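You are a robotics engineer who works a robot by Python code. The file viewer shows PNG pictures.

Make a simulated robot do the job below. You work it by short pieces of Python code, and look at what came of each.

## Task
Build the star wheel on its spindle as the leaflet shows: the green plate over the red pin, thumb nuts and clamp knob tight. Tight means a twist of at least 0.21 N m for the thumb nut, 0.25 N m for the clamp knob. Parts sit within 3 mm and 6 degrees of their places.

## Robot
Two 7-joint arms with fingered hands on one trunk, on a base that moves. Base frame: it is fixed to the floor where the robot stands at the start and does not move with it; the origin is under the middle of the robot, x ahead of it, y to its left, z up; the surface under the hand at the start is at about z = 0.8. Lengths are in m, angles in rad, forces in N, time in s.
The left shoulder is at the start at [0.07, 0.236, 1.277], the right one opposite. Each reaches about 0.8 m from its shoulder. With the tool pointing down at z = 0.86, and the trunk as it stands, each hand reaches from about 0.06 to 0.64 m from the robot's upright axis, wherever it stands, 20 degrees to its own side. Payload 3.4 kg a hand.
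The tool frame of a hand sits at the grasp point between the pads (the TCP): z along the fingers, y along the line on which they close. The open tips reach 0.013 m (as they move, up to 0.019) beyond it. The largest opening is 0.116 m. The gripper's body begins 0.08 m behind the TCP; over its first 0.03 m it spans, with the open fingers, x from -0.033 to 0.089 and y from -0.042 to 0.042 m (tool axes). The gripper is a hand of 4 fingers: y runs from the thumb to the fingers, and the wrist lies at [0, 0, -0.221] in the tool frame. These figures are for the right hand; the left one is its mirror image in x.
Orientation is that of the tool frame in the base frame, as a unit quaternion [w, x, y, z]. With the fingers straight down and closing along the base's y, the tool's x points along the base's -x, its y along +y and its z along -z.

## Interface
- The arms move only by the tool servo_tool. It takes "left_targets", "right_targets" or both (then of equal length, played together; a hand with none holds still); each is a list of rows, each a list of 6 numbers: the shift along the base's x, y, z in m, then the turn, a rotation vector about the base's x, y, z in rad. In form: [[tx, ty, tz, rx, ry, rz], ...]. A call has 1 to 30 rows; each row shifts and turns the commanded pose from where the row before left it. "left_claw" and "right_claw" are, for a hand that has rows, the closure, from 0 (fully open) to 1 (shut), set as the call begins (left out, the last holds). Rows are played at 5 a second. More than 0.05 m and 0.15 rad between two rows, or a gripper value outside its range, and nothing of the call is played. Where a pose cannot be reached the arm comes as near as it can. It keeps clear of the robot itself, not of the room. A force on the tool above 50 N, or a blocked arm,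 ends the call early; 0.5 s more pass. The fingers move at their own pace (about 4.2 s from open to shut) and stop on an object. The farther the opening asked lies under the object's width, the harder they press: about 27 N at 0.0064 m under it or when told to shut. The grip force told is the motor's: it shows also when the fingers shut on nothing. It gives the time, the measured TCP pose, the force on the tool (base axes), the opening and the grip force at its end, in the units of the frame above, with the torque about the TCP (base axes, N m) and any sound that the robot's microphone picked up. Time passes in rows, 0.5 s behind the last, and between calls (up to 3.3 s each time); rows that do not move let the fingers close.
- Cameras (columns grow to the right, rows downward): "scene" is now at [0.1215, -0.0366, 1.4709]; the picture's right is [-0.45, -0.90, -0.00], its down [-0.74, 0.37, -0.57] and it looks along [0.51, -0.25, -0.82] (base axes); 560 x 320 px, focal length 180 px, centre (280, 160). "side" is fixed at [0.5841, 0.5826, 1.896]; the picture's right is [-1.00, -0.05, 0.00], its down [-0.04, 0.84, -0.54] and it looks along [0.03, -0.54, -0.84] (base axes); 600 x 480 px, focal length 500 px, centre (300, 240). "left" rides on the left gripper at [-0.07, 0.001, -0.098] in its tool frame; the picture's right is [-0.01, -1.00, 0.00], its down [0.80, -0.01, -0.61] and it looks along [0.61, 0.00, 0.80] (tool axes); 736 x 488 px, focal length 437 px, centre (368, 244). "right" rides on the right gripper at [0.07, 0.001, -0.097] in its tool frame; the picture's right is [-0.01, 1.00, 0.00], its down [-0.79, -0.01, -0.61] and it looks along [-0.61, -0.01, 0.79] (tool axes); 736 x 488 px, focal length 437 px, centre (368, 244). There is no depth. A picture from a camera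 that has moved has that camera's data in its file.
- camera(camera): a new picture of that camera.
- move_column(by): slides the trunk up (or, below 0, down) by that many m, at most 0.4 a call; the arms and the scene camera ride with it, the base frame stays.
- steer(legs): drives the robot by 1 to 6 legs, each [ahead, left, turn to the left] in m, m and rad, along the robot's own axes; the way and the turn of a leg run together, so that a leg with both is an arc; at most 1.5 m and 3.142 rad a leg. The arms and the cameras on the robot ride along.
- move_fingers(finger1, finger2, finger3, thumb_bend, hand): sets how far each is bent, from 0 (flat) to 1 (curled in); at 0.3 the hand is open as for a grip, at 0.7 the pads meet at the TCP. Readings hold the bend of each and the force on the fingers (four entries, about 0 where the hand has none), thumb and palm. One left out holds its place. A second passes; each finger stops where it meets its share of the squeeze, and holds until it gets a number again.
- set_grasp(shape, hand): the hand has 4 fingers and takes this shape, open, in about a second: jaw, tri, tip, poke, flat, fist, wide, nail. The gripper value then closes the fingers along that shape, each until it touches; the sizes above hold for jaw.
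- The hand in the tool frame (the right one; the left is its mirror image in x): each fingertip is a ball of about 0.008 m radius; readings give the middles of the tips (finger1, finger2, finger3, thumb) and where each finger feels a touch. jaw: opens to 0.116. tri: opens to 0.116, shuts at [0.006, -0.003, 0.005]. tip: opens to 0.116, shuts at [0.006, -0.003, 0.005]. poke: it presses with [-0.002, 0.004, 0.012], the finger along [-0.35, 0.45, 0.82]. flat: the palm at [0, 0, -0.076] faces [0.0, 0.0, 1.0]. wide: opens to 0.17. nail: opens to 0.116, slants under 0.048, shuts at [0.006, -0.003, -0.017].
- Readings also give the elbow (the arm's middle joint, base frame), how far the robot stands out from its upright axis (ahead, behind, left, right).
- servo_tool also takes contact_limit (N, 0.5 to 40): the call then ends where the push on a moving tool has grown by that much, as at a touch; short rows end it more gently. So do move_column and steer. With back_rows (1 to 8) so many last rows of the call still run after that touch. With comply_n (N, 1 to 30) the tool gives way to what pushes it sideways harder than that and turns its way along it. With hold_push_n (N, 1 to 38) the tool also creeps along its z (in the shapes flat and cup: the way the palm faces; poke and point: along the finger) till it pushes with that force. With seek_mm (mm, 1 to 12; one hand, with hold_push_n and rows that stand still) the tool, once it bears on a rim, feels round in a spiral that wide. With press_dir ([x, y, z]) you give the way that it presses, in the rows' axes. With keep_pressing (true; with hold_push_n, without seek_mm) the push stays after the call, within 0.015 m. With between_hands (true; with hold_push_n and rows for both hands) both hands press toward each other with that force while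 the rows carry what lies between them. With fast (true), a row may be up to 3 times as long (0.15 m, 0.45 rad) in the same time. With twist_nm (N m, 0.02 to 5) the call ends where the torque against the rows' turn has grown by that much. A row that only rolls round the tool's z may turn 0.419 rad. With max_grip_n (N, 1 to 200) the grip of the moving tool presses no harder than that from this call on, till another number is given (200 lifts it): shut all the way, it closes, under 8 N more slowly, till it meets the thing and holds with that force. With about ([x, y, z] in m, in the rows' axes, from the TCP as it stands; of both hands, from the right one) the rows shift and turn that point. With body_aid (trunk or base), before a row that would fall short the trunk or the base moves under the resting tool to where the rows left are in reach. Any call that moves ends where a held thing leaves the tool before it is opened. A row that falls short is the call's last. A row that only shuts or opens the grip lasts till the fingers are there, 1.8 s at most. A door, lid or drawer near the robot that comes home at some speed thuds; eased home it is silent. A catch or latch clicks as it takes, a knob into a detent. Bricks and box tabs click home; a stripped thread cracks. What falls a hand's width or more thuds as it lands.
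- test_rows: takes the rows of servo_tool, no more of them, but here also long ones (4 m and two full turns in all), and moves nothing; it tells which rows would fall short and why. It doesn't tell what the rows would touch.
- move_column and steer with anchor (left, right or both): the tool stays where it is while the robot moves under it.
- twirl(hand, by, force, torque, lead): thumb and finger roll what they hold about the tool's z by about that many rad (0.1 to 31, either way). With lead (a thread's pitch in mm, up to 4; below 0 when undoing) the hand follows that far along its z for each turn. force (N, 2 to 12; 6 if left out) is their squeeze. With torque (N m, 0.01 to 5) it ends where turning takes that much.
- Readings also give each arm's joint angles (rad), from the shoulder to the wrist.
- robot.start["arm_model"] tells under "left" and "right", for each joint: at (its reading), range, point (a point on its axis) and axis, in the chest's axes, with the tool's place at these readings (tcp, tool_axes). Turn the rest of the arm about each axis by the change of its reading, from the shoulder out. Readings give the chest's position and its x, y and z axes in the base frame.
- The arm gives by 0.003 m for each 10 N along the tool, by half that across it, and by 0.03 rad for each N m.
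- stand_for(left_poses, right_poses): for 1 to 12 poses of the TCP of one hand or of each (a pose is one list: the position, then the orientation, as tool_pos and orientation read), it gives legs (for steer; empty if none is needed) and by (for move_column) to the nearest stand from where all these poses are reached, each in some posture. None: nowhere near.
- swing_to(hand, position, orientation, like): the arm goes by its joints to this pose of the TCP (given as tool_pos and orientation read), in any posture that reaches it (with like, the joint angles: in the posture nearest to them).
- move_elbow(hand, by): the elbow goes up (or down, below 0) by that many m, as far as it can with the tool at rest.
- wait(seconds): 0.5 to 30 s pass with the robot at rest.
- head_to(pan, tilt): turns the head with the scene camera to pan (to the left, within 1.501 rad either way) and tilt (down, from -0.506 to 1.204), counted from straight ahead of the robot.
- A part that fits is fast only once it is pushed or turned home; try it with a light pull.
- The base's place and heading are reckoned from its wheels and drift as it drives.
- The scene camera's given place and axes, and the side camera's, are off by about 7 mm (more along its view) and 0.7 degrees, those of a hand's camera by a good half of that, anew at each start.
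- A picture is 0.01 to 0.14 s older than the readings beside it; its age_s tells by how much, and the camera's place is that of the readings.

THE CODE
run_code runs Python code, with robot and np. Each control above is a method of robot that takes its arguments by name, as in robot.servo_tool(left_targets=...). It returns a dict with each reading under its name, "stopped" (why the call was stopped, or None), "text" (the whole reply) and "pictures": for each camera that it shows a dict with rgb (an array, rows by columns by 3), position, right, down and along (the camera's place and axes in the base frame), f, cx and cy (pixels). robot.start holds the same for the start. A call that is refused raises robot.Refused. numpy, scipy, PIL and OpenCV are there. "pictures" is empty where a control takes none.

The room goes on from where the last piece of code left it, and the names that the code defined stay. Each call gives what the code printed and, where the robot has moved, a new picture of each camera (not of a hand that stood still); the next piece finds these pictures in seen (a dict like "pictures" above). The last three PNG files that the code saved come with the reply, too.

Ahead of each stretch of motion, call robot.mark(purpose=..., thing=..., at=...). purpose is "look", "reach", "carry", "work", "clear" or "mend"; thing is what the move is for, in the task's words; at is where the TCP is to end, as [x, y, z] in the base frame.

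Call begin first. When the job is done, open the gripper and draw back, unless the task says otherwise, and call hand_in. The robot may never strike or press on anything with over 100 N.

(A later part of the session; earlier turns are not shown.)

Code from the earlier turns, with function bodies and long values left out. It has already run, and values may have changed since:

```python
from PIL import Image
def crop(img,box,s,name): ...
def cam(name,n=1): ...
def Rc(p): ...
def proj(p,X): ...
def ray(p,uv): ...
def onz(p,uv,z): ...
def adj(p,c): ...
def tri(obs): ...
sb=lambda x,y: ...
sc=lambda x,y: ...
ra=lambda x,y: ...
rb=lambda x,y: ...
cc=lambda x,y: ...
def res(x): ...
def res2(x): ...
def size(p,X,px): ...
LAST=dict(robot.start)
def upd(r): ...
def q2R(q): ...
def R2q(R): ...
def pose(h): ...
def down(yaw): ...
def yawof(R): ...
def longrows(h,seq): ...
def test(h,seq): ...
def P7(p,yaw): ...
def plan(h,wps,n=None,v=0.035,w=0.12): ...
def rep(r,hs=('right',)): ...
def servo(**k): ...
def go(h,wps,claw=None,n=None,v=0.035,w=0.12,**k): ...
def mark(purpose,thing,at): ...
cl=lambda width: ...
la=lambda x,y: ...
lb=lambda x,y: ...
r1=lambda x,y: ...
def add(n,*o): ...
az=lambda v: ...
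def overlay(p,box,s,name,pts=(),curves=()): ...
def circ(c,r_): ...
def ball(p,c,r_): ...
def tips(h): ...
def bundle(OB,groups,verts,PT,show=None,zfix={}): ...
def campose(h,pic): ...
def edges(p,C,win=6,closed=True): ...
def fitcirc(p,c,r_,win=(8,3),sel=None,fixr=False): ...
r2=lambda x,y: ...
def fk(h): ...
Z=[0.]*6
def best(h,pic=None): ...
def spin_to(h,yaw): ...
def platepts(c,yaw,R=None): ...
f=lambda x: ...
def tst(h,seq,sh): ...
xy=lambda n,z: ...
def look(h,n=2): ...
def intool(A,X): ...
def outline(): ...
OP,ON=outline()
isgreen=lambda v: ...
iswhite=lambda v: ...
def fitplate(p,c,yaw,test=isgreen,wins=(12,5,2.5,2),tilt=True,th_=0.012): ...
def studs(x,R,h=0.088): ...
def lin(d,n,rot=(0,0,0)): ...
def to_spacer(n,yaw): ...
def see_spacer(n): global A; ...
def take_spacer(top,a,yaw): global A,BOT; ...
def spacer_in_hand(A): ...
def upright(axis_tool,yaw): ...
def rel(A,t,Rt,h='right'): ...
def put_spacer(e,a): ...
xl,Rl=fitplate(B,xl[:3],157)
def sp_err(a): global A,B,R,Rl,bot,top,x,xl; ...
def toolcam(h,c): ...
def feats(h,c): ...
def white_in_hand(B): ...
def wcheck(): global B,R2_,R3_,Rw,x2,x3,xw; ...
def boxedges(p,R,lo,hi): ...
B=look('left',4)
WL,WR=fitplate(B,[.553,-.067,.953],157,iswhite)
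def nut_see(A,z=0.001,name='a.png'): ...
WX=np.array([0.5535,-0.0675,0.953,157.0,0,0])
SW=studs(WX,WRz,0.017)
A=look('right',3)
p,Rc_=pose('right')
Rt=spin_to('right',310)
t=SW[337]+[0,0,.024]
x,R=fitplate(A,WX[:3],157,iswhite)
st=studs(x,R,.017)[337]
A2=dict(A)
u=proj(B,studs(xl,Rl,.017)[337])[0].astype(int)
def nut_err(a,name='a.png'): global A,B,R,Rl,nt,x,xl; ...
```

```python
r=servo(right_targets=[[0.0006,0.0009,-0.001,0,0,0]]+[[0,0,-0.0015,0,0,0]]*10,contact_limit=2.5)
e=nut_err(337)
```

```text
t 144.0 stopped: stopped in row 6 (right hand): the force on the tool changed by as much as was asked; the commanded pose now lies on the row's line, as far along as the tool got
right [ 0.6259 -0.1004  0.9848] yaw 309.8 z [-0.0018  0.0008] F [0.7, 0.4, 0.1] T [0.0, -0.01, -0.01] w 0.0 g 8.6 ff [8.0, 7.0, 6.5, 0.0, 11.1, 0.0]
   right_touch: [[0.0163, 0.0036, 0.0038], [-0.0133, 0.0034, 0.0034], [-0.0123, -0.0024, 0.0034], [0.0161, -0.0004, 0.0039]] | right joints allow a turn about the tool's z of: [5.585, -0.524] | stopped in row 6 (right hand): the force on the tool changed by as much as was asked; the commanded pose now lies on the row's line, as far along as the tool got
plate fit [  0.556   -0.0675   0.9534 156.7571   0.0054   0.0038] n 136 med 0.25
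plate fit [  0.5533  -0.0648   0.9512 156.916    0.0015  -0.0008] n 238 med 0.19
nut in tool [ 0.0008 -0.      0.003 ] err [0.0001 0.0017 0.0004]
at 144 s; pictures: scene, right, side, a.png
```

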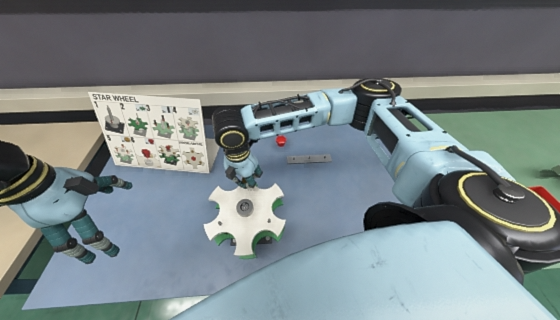

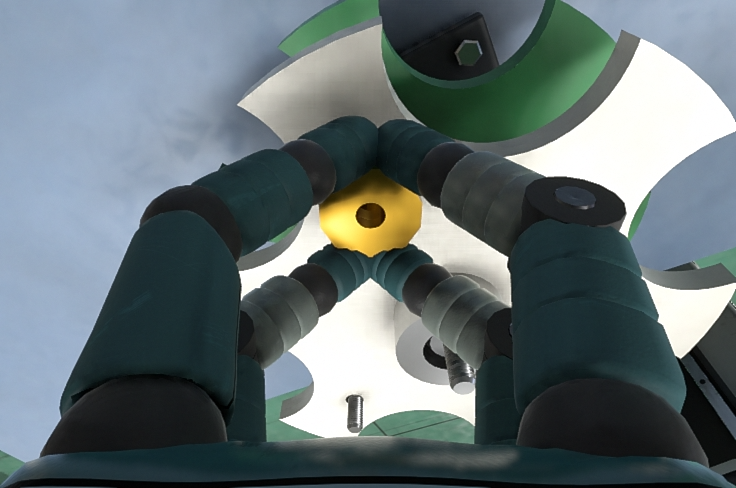

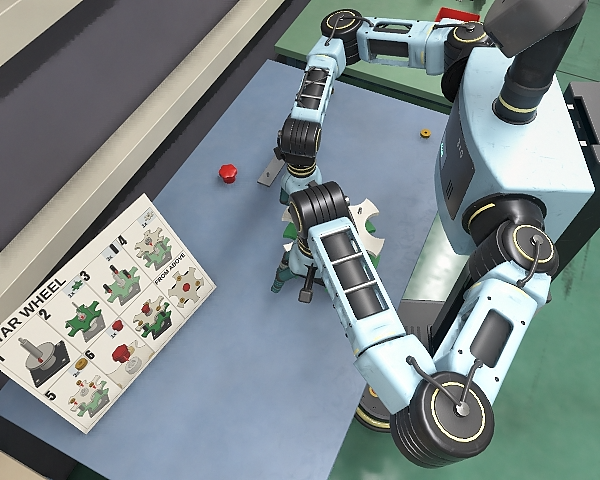

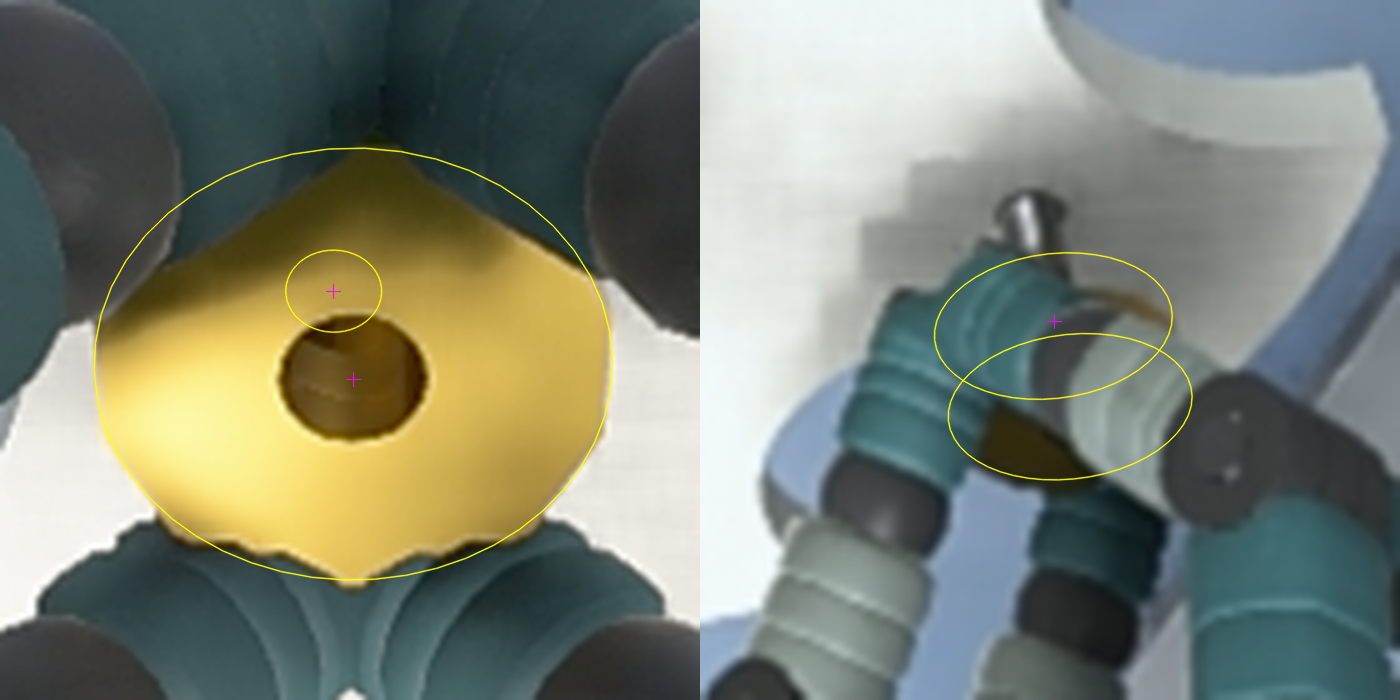

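```python
mark('work','thumb nut',SW[337]+[0,0,-.002])
r=servo(right_targets=[[0.0003,0.0016,0,0,0,0]]+[Z]*3,hold_push_n=3)
e=nut_err(337)
```

```text
t 144.9 stopped: None
right [ 0.6265 -0.0976  0.9826] yaw 309.8 z [-0.0045 -0.0001] F [-1.0, 0.1, -0.9] T [0.01, -0.02, 0.01] w 0.0 g 7.1 ff [7.0, 7.0, 5.8, 0.1, 9.8, 0.0]
   left_mean force: [-0.05, 0.26, -0.3] | right_mean force: [-0.72, -0.18, -0.23] | right_touch: [[0.0163, 0.0042, 0.0038], [-0.0125, 0.0023, 0.0041], [-0.0128, -0.0028, 0.0044], [0.0161, -0.0011, 0.0039]] | right joints allow a turn about the tool's z of: [5.585, -0.524]
plate fit [  0.5551  -0.068    0.9528 156.7837   0.0036   0.0034] n 139 med 0.27
plate fit [  0.5533  -0.0649   0.9511 156.9308   0.0017  -0.0011] n 237 med 0.24
nut in tool [0.0011 0.     0.003 ] err [ 0.     -0.0006  0.0018]
at 145 s; pictures: scene, side, a.png
```

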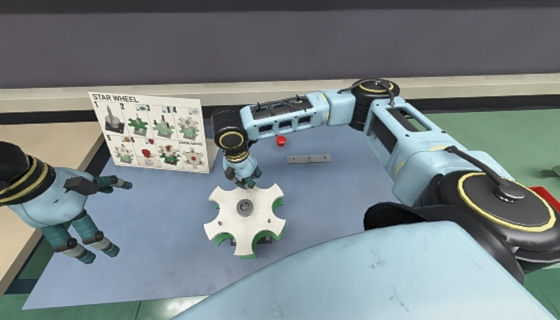

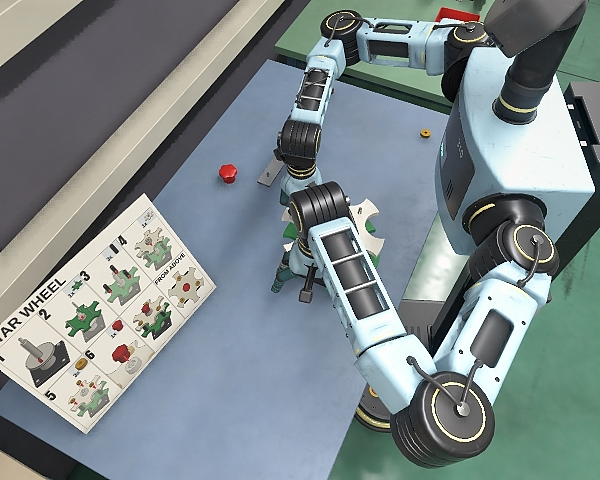

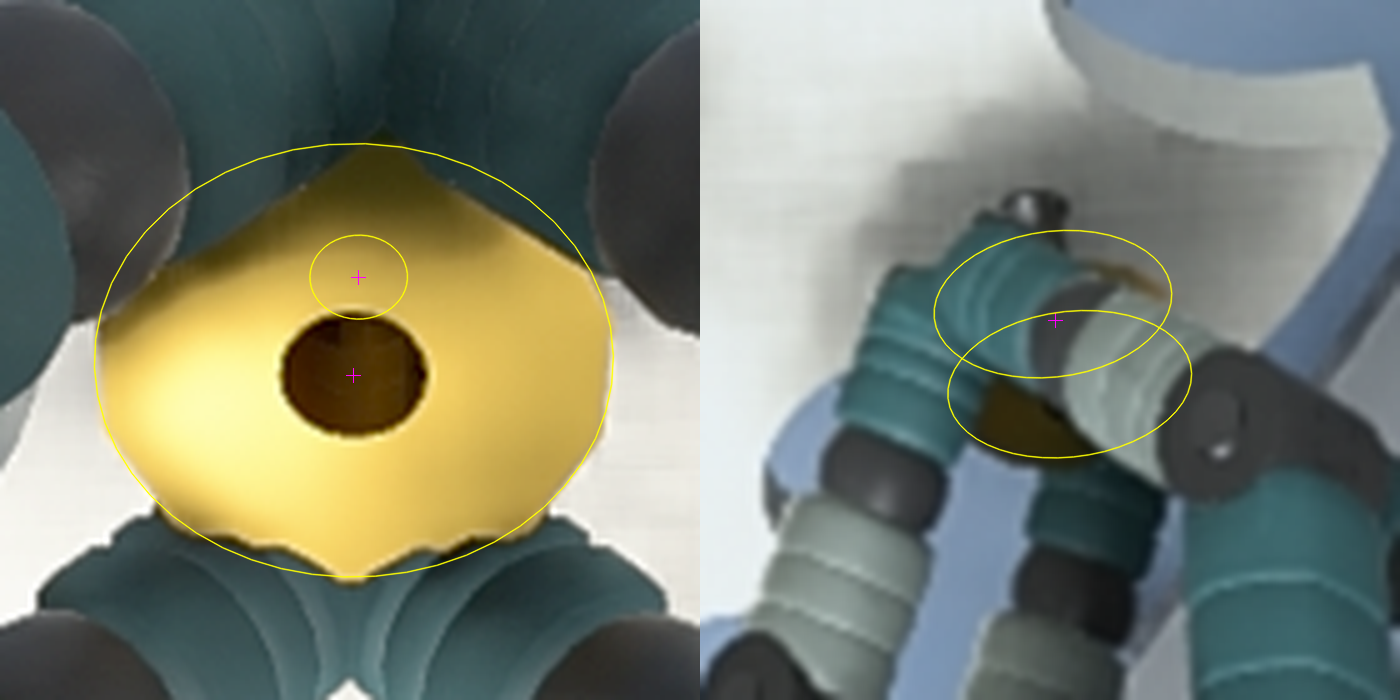

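```python
r=servo(right_targets=[[0,0,0,0,0,-0.41]]*13,hold_push_n=3,twist_nm=0.15)
e=nut_err(337)
```

```text
t 148.3 stopped: None
right [ 0.6257 -0.0988  0.9712] yaw 4.5 z [0.0018 0.0041] F [-3.3, 1.6, 0.9] T [0.04, -0.03, 0.04] w 0.0 g 9.5 ff [9.2, 10.6, 10.5, 0.1, 10.2, 0.0]
   right_touch: [[0.0137, 0.0039, 0.0028], [-0.0132, 0.0028, 0.0032], [-0.0148, -0.0035, 0.0032], [0.0151, -0.0009, 0.0031]] | right joints allow a turn about the tool's z of: [0.349, -5.76]
plate fit [  0.5548  -0.0652   0.9533 156.9159  -0.001    0.0048] n 117 med 0.21
plate fit [  0.5536  -0.0652   0.9511 157.1621   0.0014  -0.0008] n 239 med 0.22
nut in tool [ 0.0015 -0.0001  0.003 ] err [0.0007 0.0003 0.0128]
at 148 s; pictures: scene, right, side, a.png
```

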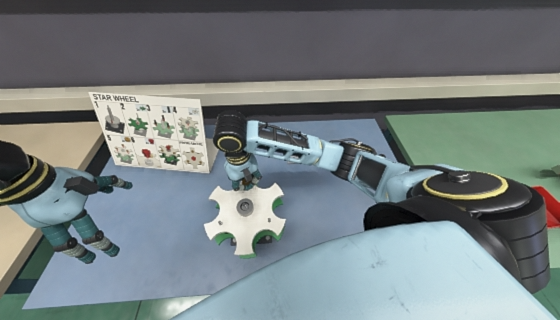

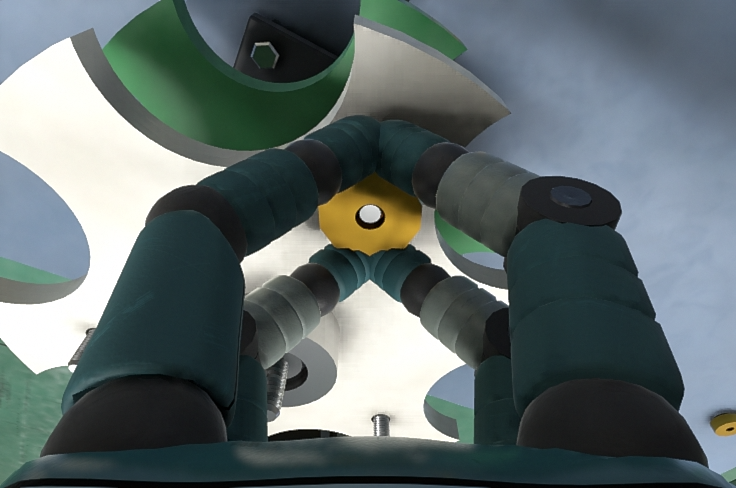

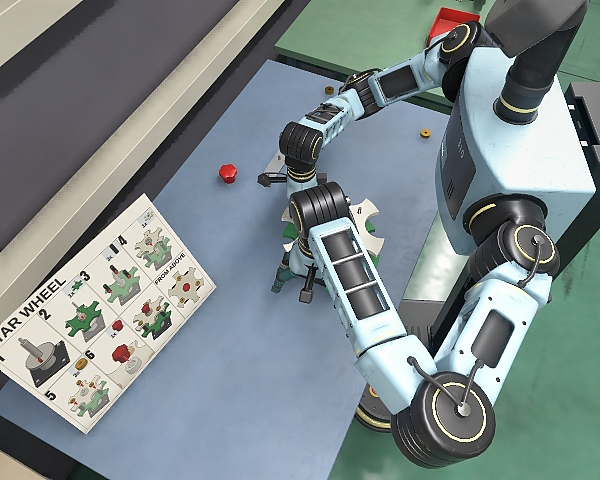

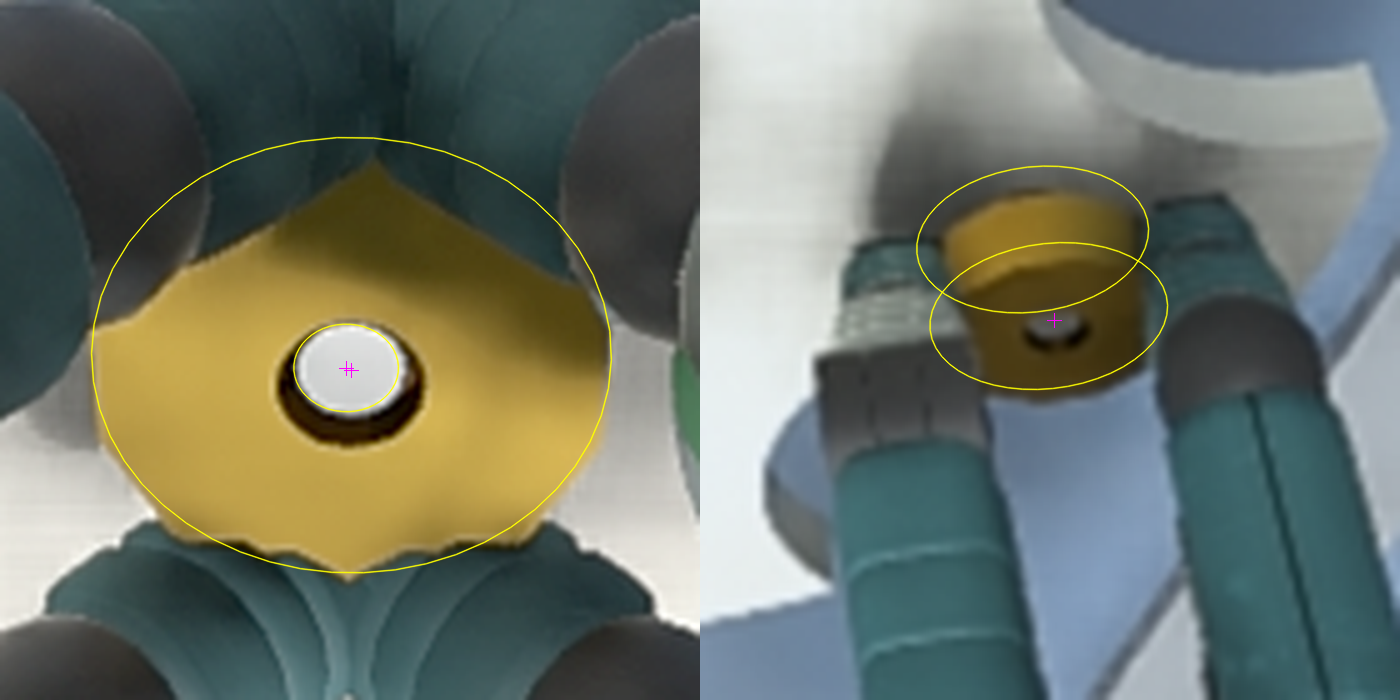

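```python
def nut_h(a,name='a.png'):
    """height of nut top over the white plate, from the resting left camera (nut on its stud)"""
    global B,xl,Rl
    B=look('left',5); xl,Rl=fitplate(B,WL[:3],157,iswhite); sl=studs(xl,Rl,.017)[a]; u=proj(B,sl)[0].astype(int)
    B2=dict(B); B2['rgb']=np.clip((B['rgb']/255.)**.7*255,0,255).astype(np.uint8)
    return overlay(B2,(u[0]-35,u[1]-40,u[0]+35,u[1]+30),10,name,[sl],[circ(sl-[0,0,.017],.015),circ(sl-[0,0,.005],.015)])
def nut_r(a,name='a.png',h0=0.016):
    global A,x,R
    A=look('right',4); x,R=fitplate(A,WX[:3],157,iswhite); st=studs(x,R,.017)[a]
    c=st+[0,0,h0-.017]; uc=proj(A,c)[0]
    o=fitcirc(A,c,.0151,(9,4,2),sel=lambda e:e[:,1]>uc[1]+5,fixr=True)
    dv=o[0]-A['position']; k=np.dot((st-A['position'])[:2],dv[:2])/np.dot(dv[:2],dv[:2]); top=A['position']+k*dv
    h=top[2]-st[2]+.017
    A2=dict(A); A2['rgb']=np.clip((A['rgb']/255.)**.7*255,0,255).astype(np.uint8)
    i1=overlay(A2,(300,140,440,280),5,name,[st],[circ(top,.0151),circ(st,.003)])
    Image.fromarray(np.hstack([i1,nut_h(a,name)])).save(name)
    print('nut top over plate %.4f'%h,'in tool',intool(A,top),'tcp over plate %.4f'%(A['tp'][2]-st[2]+.017)); return top,h
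r=servo(right_targets=[Z]+[[0,0,0,0,0,0.41]]*13,right_claw=cl(0.022))
top,h=nut_r(337)
```

```text
t 152.3 stopped: None
right [ 0.6266 -0.0989  0.9718] yaw 310.5 z [-0.0017 -0.0036] F [-0.8, -0.8, -1.1] T [0.0, 0.02, 0.0] w 0.0216 g 0.1 ff [0.1, 0.0, 0.1, 0.0, 0.0, 0.0]
   right joints allow a turn about the tool's z of: [5.585, -0.524]
plate fit [  0.5554  -0.0674   0.9533 157.0509   0.0031   0.0015] n 96 med 0.22
plate fit [  0.5537  -0.0653   0.9511 157.1037   0.002   -0.0006] n 227 med 0.22
nut top over plate 0.0186 in tool [ 0.0012  0.     -0.0002] tcp over plate 0.0185
at 152 s; pictures: scene, right, side, a.png
```

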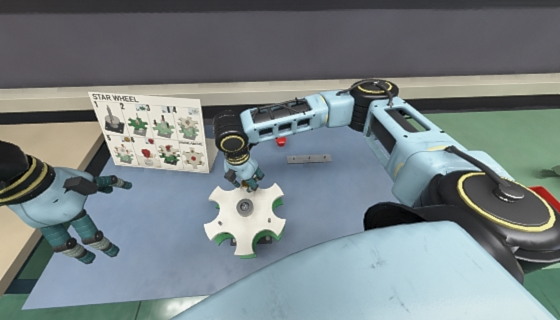

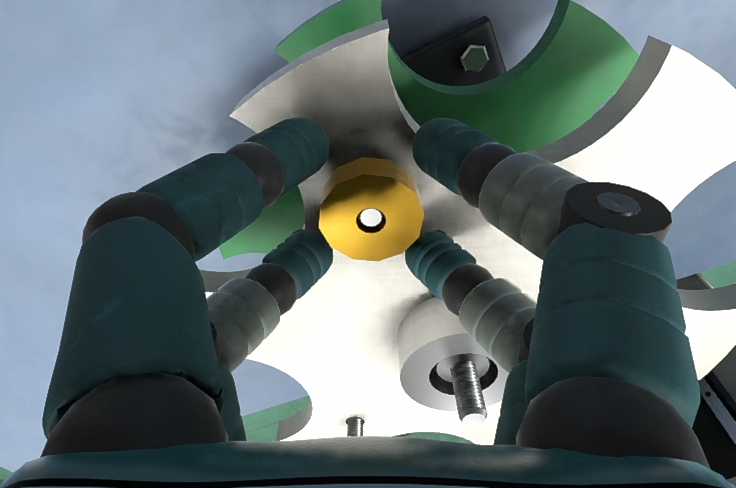

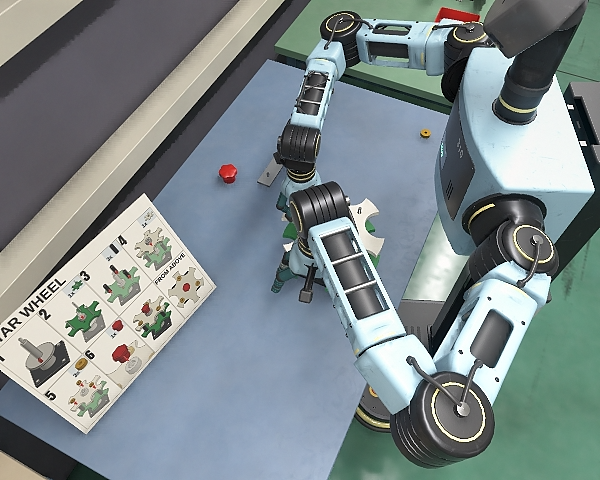

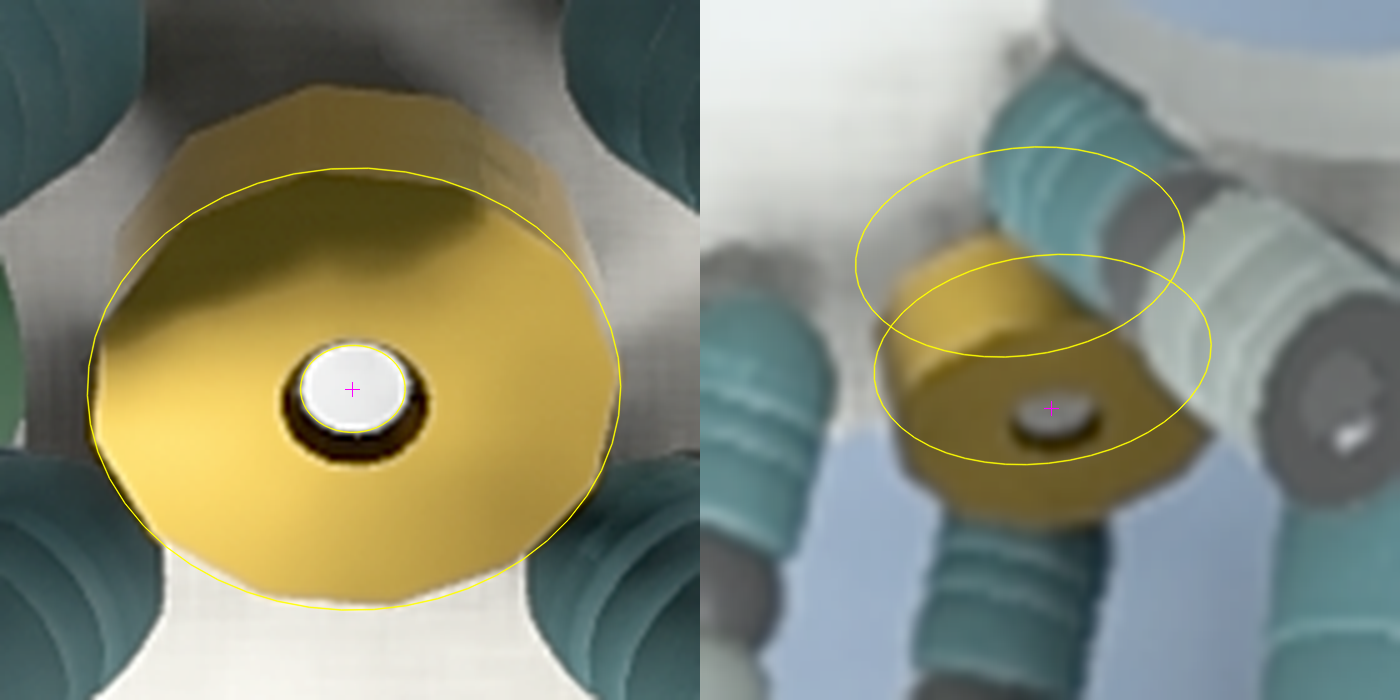

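```python
d=(top-A['tp'])*.6
r=servo(right_targets=[[d[0],d[1],0,0,0,0],Z],right_claw=1.0,max_grip_n=12); print(r['right_fingertips'])
r=servo(right_targets=[[0,0,0,0,0,-0.41]]*13,hold_push_n=2,twist_nm=0.2)
top,h=nut_r(337)
```

```text
t 154.0 stopped: None
right [ 0.6266 -0.0988  0.9701] yaw 310.2 z [-0.0017 -0.0036] F [-1.7, 0.9, 0.1] T [0.02, 0.04, 0.03] w 0.0 g 8.5 ff [0.1, 7.8, 6.9, 0.0, 11.1, 0.1]
   right_touch: [-, [-0.0137, 0.004, 0.005], [-0.0147, -0.0039, 0.0033], [0.0158, 0.0001, 0.0037]] | right joints allow a turn about the tool's z of: [5.585, -0.524]
[[0.0188, 0.0073, 0.0036], [-0.0194, 0.0076, 0.0042], [-0.0193, -0.0069, 0.0034], [0.0191, -0.0046, 0.0035]]
t 157.2 stopped: None
right [ 0.6277 -0.0982  0.9674] yaw 4.4 z [0.002  0.0001] F [-2.9, 0.3, 3.9] T [0.0, 0.05, 0.02] w 0.0 g 12.1 ff [17.0, 11.1, 13.3, 0.0, 0.0, 0.0]
   right_touch: [[0.0161, 0.0022, 0.0037], [-0.014, 0.0027, 0.0028], [-0.0143, -0.0031, 0.0033], -] | right joints allow a turn about the tool's z of: [0.349, -5.934]
plate fit [  0.5563  -0.0655   0.9519 156.6248  -0.0025   0.004 ] n 107 med 0.21
plate fit [  0.5544  -0.0645   0.9521 157.113    0.0006  -0.0001] n 236 med 0.22
nut top over plate 0.0172 in tool [ 0.0019 -0.0003 -0.0015] tcp over plate 0.0157
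at 157 s; pictures: scene, right, side, a.png
```

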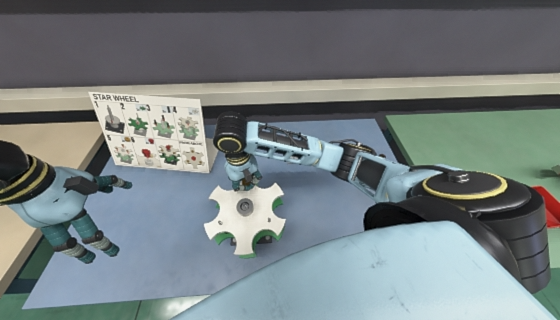

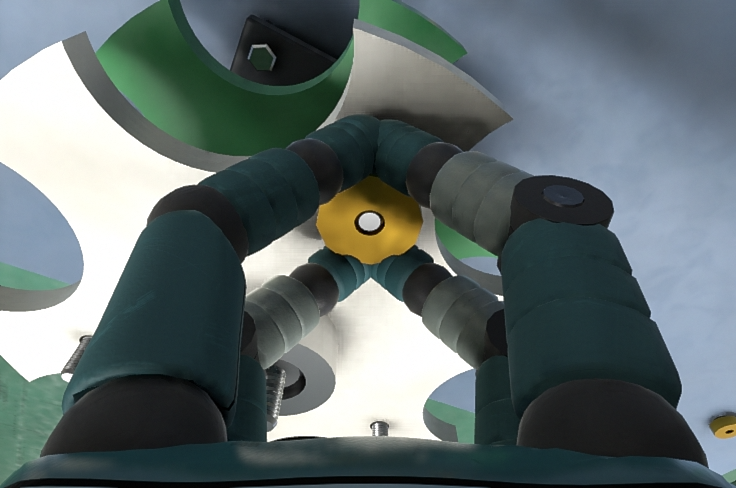

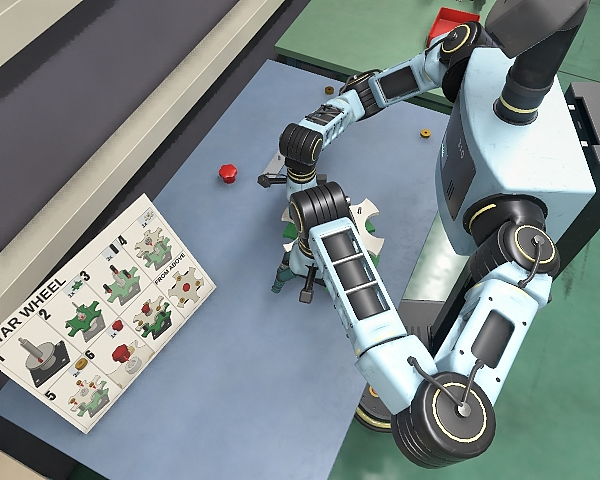

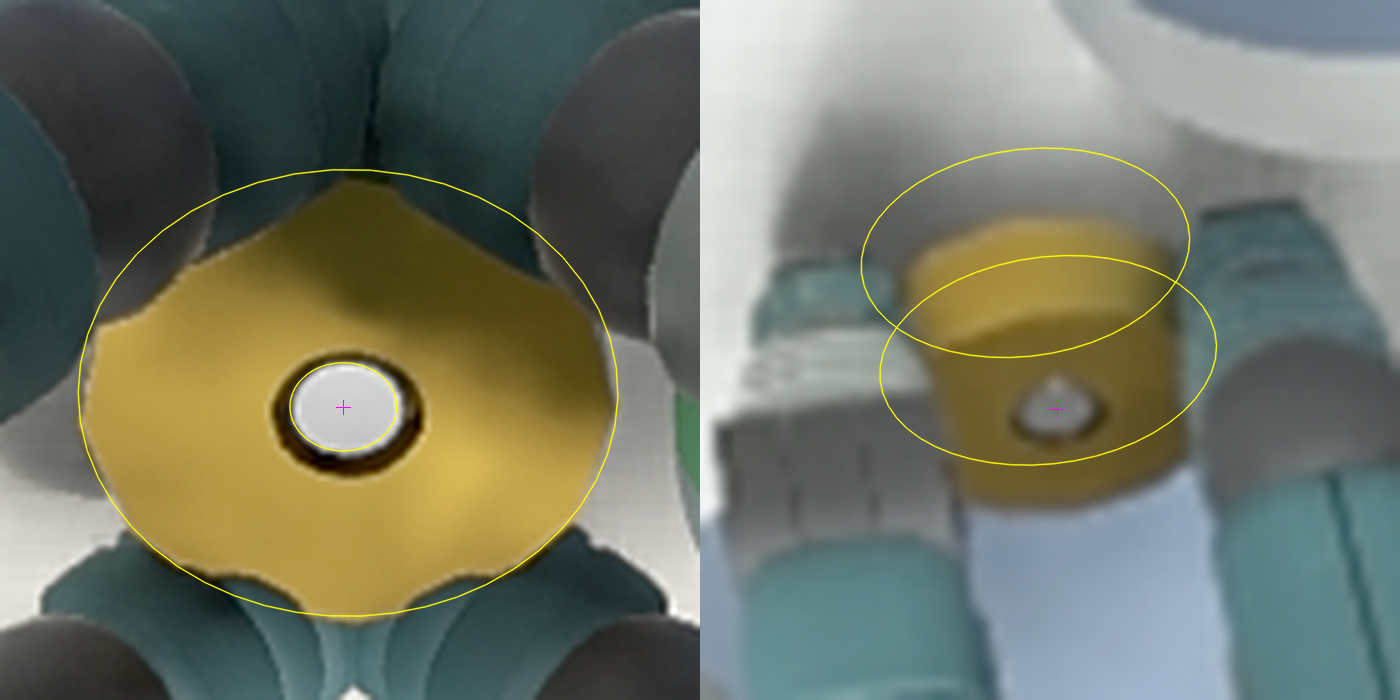

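```python
def stroke(d=(0,0,0),n=14,tw=0.15,op=0.021,grip=12,dz=0.):
    lim=LAST["right joints allow a turn about the tool's z of"]
    back=min(n*0.41,-lim[1]-0.15); k=int(np.ceil(back/0.415))
    servo(right_targets=[Z]+[[0,0,0,0,0,back/k]]*k+([[*d,0,0,0]] if np.any(d) else []),right_claw=cl(op))
    return servo(right_targets=[Z]+[[0,0,dz/k,0,0,-back/k]]*k,right_claw=1.0,max_grip_n=grip,twist_nm=tw)
for i in range(3):
    r=stroke(d=(-0.0005,0,0) if i==0 else (0,0,0)); top,h=nut_r(337,h0=h-.001)
    if r['stopped']: break
```

```text
t 162.5 stopped: None
right [ 0.6278 -0.0988  0.968 ] yaw 333.7 z [-0.0019  0.0005] F [0.2, -0.8, 2.5] T [0.0, -0.01, 0.0] w 0.0218 g 0.2 ff [0.8, 0.0, 0.1, 0.0, 1.8, 0.0]
   right_touch: [[0.014, 0.0209, 0.014], -, -, [0.0197, -0.0199, 0.014]] | right joints allow a turn about the tool's z of: [6.109, -0.175]
t 167.1 stopped: None
right [ 0.6253 -0.0975  0.9652] yaw 4.4 z [ 0.0001 -0.002 ] F [-3.5, 1.0, 0.1] T [-0.01, 0.11, 0.11] w 0.0027 g 12.0 ff [5.7, 14.8, 16.0, 0.0, 8.5, 0.0]
   right_touch: [[0.0144, 0.0046, 0.0007], [-0.0155, 0.0037, 0.0032], [-0.0158, -0.0018, 0.004], [0.014, 0.0005, 0.0014]] | right joints allow a turn about the tool's z of: [0.349, -5.934]
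plate fit [  0.554   -0.0653   0.9531 156.5901  -0.0038   0.005 ] n 111 med 0.29
plate fit [  0.5537  -0.0644   0.952  156.9465   0.0006  -0.0007] n 232 med 0.21
nut top over plate 0.0147 in tool [ 0.0012  0.0006 -0.0007] tcp over plate 0.0140
t 171.4 stopped: None
right [ 0.6264 -0.1     0.9689] yaw 333.8 z [-0.0005 -0.0019] F [-0.3, -1.0, 5.2] T [0.07, 0.05, -0.01] w 0.0211 g 0.0 ff [0.0, 2.1, 3.5, 0.1, 0.0, 0.0]
   right_touch: [-, [-0.0176, 0.02, 0.0142], [-0.0182, -0.0208, 0.0137], -] | right joints allow a turn about the tool's z of: [6.109, -0.175]
t 176.3 stopped: None
right [ 0.6259 -0.1001  0.9656] yaw 4.6 z [-0.0001  0.002 ] F [-1.7, -0.4, -3.0] T [-0.08, -0.05, -0.01] w 0.0 g 11.6 ff [13.4, 10.5, 13.3, 0.0, 7.9, 0.0]
   right_touch: [[0.0143, 0.0016, 0.0053], [-0.0141, 0.004, 0.0033], [-0.015, -0.0056, 0.0032], [0.0147, -0.0003, 0.0037]] | right joints allow a turn about the tool's z of: [0.349, -5.934]
plate fit [  0.5557  -0.0665   0.9522 157.3283  -0.0001   0.0033] n 112 med 0.25
plate fit [  0.5535  -0.0662   0.9509 157.4155   0.0017   0.0004] n 236 med 0.21
nut top over plate 0.0149 in tool [ 0.0016 -0.0011 -0.0008] tcp over plate 0.0142
t 180.4 stopped: stopped in row 13 (right hand): the force on the tool passed its limit at 54 N (the readings are from after the stop); the commanded pose is now the measured one
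right [ 0.6184 -0.1067  0.97  ] yaw 228.4 z [-0.0261 -0.0249] F [-1.9, 1.3, 9.0] T [0.28, -0.02, 0.01] w 0.0208 g 0.1 ff [0.0, 12.8, 2.3, 0.1, 0.1, 0.1]
   right_touch: [-, [-0.0216, 0.0213, 0.011], [-0.0177, -0.0124, 0.0048], -] | right joints allow a turn about the tool's z of: [4.189, -1.92] | stops so far: 1, the hardest at 54 N | stopped in row 13 (right hand): the force on the tool passed its limit at 54 N (the readings are from after the stop); the commanded pose is now the measured one
t 184.9 stopped: None
right [ 0.6212 -0.1089  0.968 ] yaw 341.9 z [ 0.0342 -0.0014] F [12.5, 10.8, 0.3] T [0.16, -0.03, -0.01] w 0.0 g 11.5 ff [11.7, 0.1, 18.4, 0.1, 16.8, 0.0]
   right_touch: [[0.0143, -0.0025, 0.0027], -, [-0.0154, -0.0085, 0.0041], [0.0165, -0.0059, 0.0029]] | right hand out of reach, approached as far as the arm can: row 12 (row 12: joint 6, 7 at its end (1 is at the shoulder); short by 0.002 m and 0.209 rad) | right joints allow a turn about the tool's z of: [0.0, -6.283] | stops so far: 1, the hardest at 54 N
plate fit [  0.5529  -0.066    0.9539 154.3277  -0.0299  -0.0275] n 66 med 0.68
plate fit [  0.5547  -0.0655   0.9523 155.8043   0.0036  -0.0005] n 236 med 0.20
nut top over plate 0.0115 in tool [ 0.0004 -0.0098  0.0009] tcp over plate 0.0123
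at 185 s; hardest force stop 54 N; pictures: scene, right, side, a.png
```

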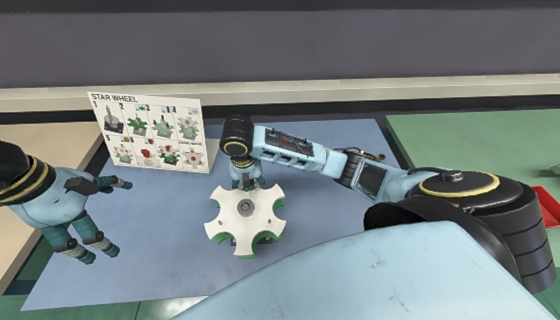

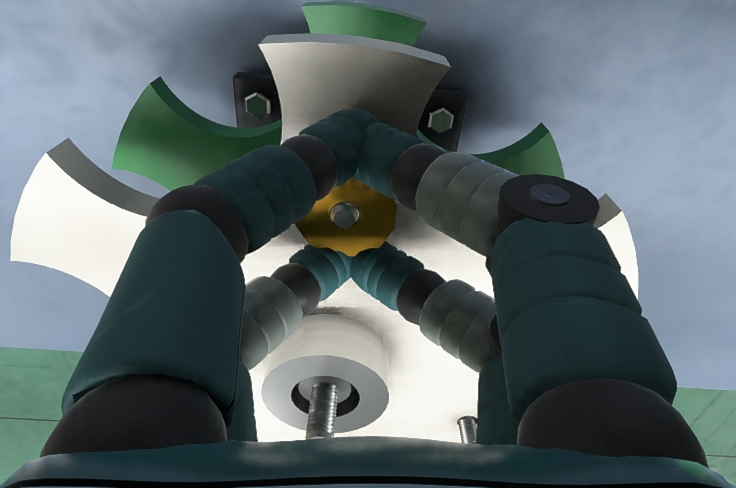

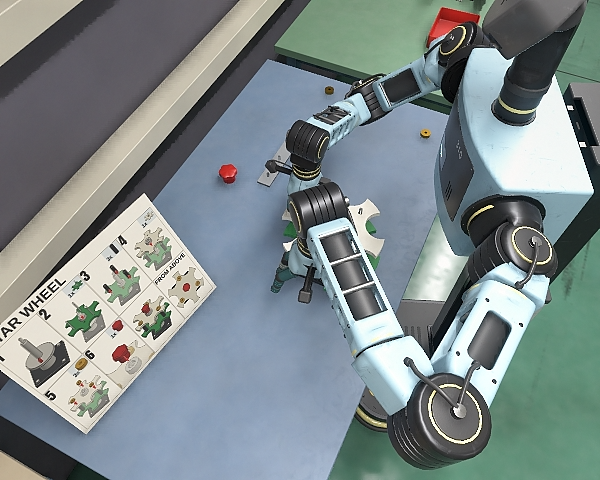

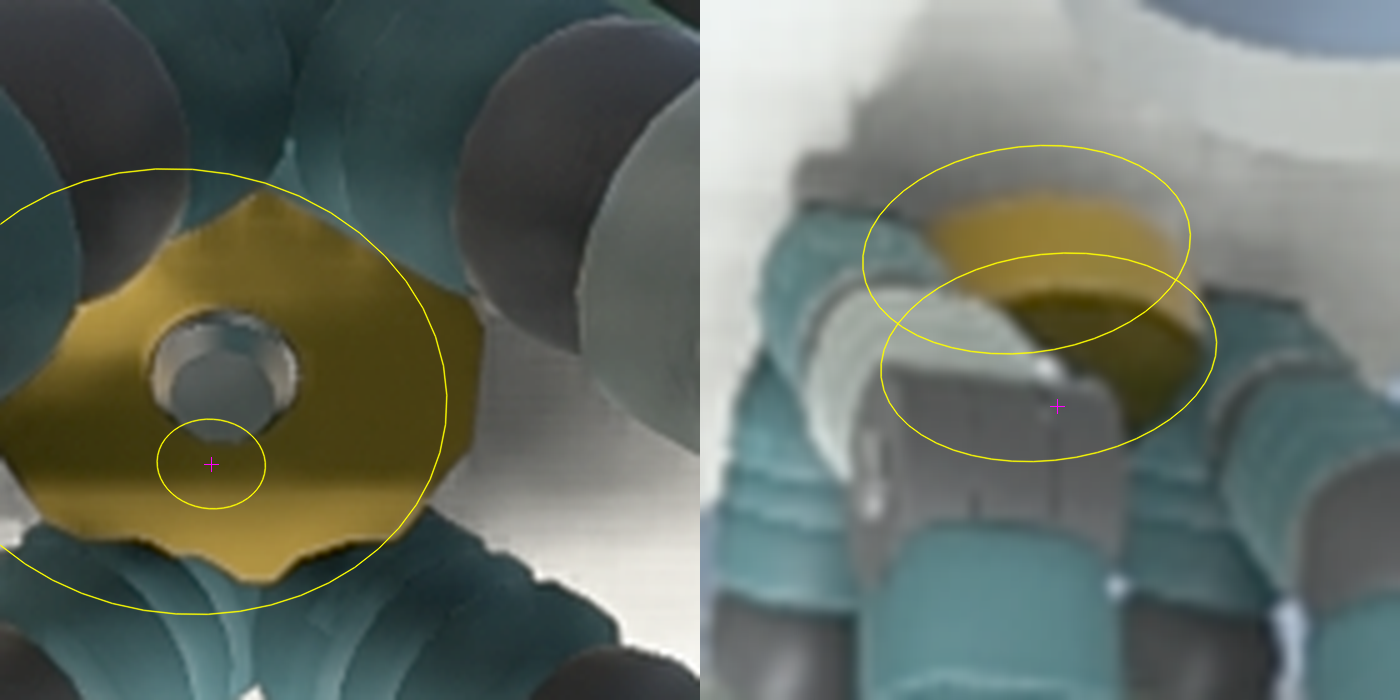

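```python
mark('mend','thumb nut',SW[337]+[0,0,.002])
c=onz(A,(344.7,214.5),A['tp'][2]-.002); print(intool(A,c))
d=c-A['tp']; zt=A['tR'].apply([0,0,1.]); w_=np.cross(zt,[0,0,-1.]); print(d,w_)
r=servo(right_targets=[[d[0]*.4,d[1]*.4,0.001,*(w_*.3)],[d[0]*.4,d[1]*.4,0.0015,*(w_*.3)],[d[0]*.4,d[1]*.4,0.0015,*(w_*.4)],Z],right_claw=cl(0.028))
top,h=nut_r(337,h0=.015)
Image.fromarray(B['rgb']).save('b.png'); xg2,Rg2=fitplate(B,[.553,-.065,.88],157,tilt=False)
print(r['right_joint angles'],r['right_elbow'])
```

```text
[ 0.0019 -0.0075  0.0021]
[ 0.0043  0.0065 -0.002 ] [0.0055 0.0338 0.    ]
t 186.9 stopped: None
right [ 0.624  -0.1051  0.9682] yaw 341.8 z [-0.004   0.0006] F [1.0, 0.5, -0.4] T [-0.01, -0.02, 0.03] w 0.0286 g 0.0 ff [0.0, 0.0, 0.2, 0.0, 0.0, 0.0]
   right joints allow a turn about the tool's z of: [0.0, -6.283] | stops so far: 1, the hardest at 54 N
plate fit [  0.5531  -0.0689   0.9553 157.3199  -0.0015  -0.0389] n 58 med 0.76
plate fit [  0.5541  -0.0635   0.9514 159.9428   0.0026   0.0023] n 232 med 0.21
nut top over plate 0.0110 in tool [-0.001  -0.006   0.0011] tcp over plate 0.0121
plate fit [  0.554   -0.064    0.8785 159.4535   0.       0.    ] n 124 med 0.18
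[0.681, 0.358, -0.909, 1.948, 0.827, -2.011, 3.014] [0.4825, -0.3526, 1.077]
at 187 s; pictures: scene, right, side, a.png, b.png
```

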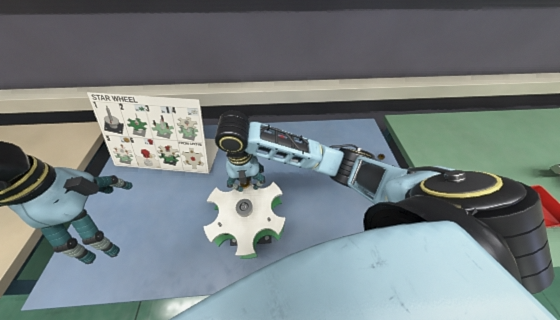

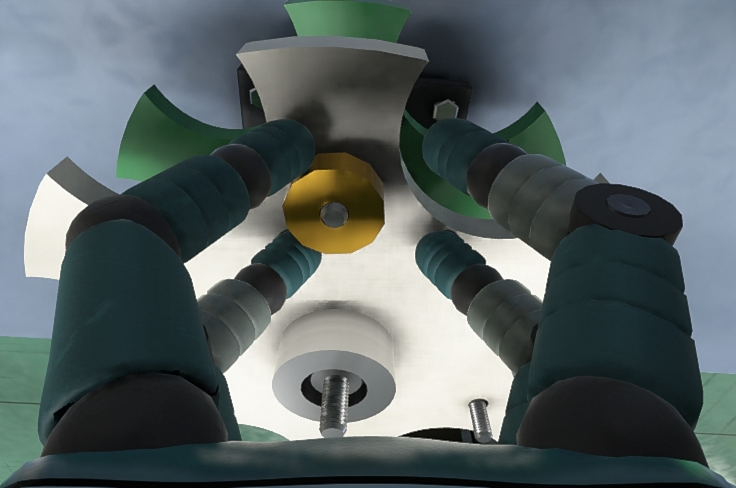

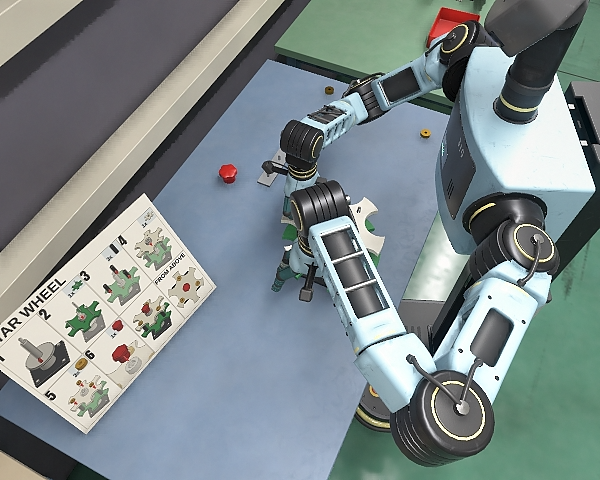

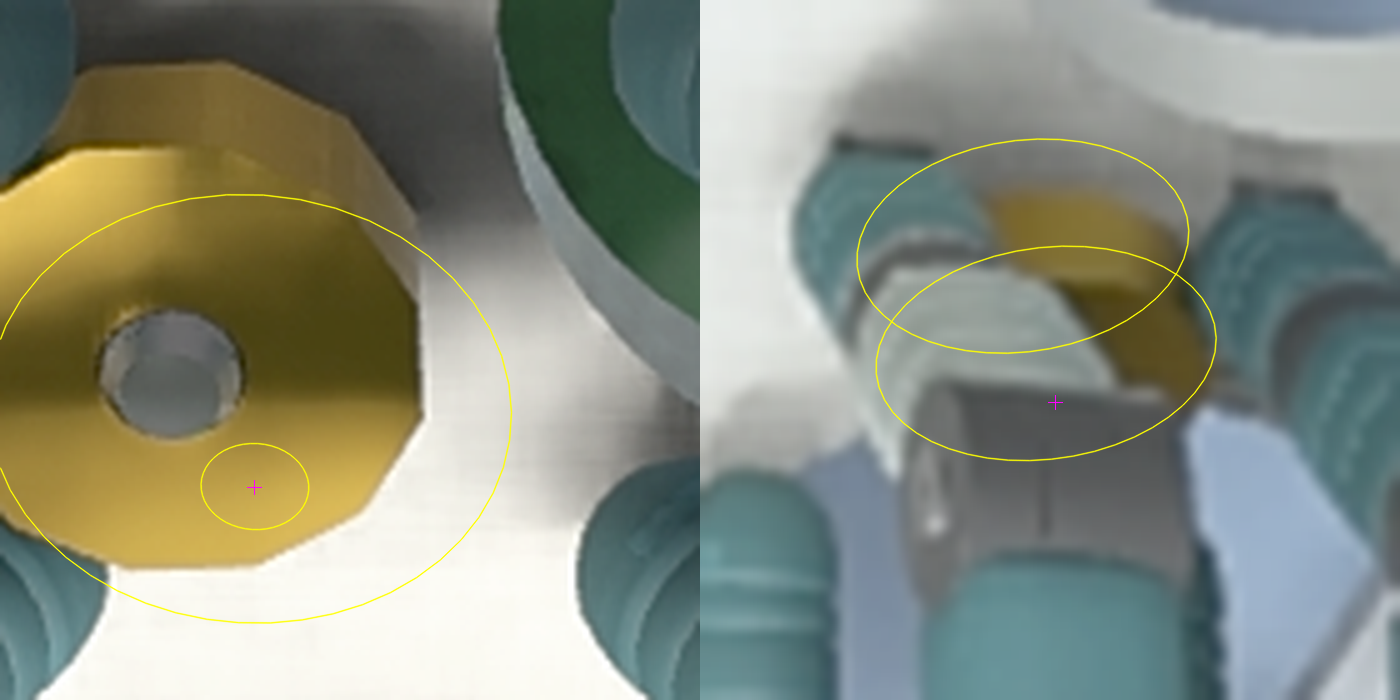

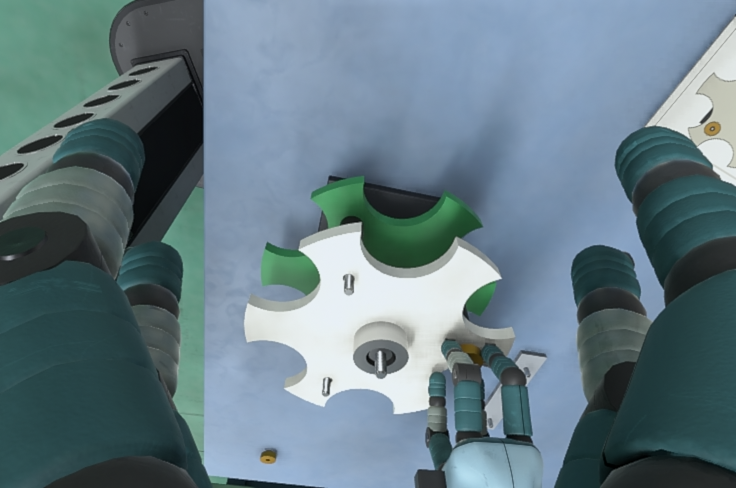

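```python
def fitW(A):
    global xl,Rl,B
    B=look('left',4); xl,Rl=fitplate(B,WL[:3],xl[3],iswhite)
    return fitplate(A,[0.555,-0.0665,0.953],xl[3],iswhite,wins=(14,7,3,2,2))
def nut_r(a,name='a.png',h0=0.016):
    global A,x,R
    A=look('right',4); x,R=fitW(A); st=studs(x,R,.017)[a]
    c=st+[0,0,h0-.017]; uc=proj(A,c)[0]
    o=fitcirc(A,c,.0147,(8,4,2),sel=lambda e:e[:,1]>uc[1]+5,fixr=True)
    dv=o[0]-A['position']; k=np.dot((st-A['position'])[:2],dv[:2])/np.dot(dv[:2],dv[:2]); top=A['position']+k*dv
    h=top[2]-st[2]+.017; A['over']=A['tp'][2]-st[2]+.017
    A2=dict(A); A2['rgb']=np.clip((A['rgb']/255.)**.7*255,0,255).astype(np.uint8)
    i1=overlay(A2,(300,140,440,280),5,name,[st],[circ(top,.0147),circ(st,.003)])
    sl=studs(xl,Rl,.017)[a]; u=proj(B,sl)[0].astype(int); B2=dict(B); B2['rgb']=np.clip((B['rgb']/255.)**.7*255,0,255).astype(np.uint8)
    i2=overlay(B2,(u[0]-35,u[1]-40,u[0]+35,u[1]+30),10,name,[sl],[circ(sl-[0,0,.017],.0147),circ(sl-[0,0,.005],.0147)])
    Image.fromarray(np.hstack([i1,i2])).save(name)
    print('nut top over plate %.4f'%h,'in tool',intool(A,top),'tcp over plate %.4f'%A['over'],'j7',LAST['right_joint angles'][6]); return top,h
top,h=nut_r(337,h0=.0147)
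d=top-A['tp']; d[2]=0.019-A['over']; print(d)
if np.abs(d).max()<0.015:
    r=servo(right_targets=lin(d,3))
    top,h=nut_r(337,h0=.0147)
    if np.abs(intool(A,top)[:2]).max()<0.0035 and A['over']>0.017:
        r=servo(right_targets=[[0,0,0,0,0,0.41]]*13,twist_nm=0.2)
        top,h=nut_r(337,h0=.0147); print(r['right_joint angles'],r['right_elbow'])
```

```text
plate fit [  0.5541  -0.0635   0.9514 159.9447   0.0026   0.0022] n 233 med 0.20
plate fit [  0.5553  -0.0674   0.9534 159.8045  -0.0014   0.0038] n 65 med 0.19
nut top over plate 0.0141 in tool [ 0.0014 -0.0106  0.0029] tcp over plate 0.0170 j7 3.014
[0.0046 0.0096 0.002 ]
t 187.9 stopped: None
right [ 0.6294 -0.0945  0.9714] yaw 341.8 z [-0.004   0.0006] F [-0.6, 0.1, -0.6] T [0.01, 0.02, 0.02] w 0.0277 g 0.0 ff [0.0, 0.0, 0.2, 0.0, 0.0, 0.0]
   right joints allow a turn about the tool's z of: [0.0, -6.283] | stops so far: 1, the hardest at 54 N
plate fit [  0.554   -0.0638   0.9516 159.9609   0.003    0.0013] n 232 med 0.21
plate fit [  0.5534  -0.0663   0.954  157.9485   0.0015  -0.029 ] n 58 med 0.56
nut top over plate 0.0094 in tool [-0.0024  0.0024  0.0059] tcp over plate 0.0153 j7 3.016
at 188 s; pictures: scene, right, side, a.png
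```

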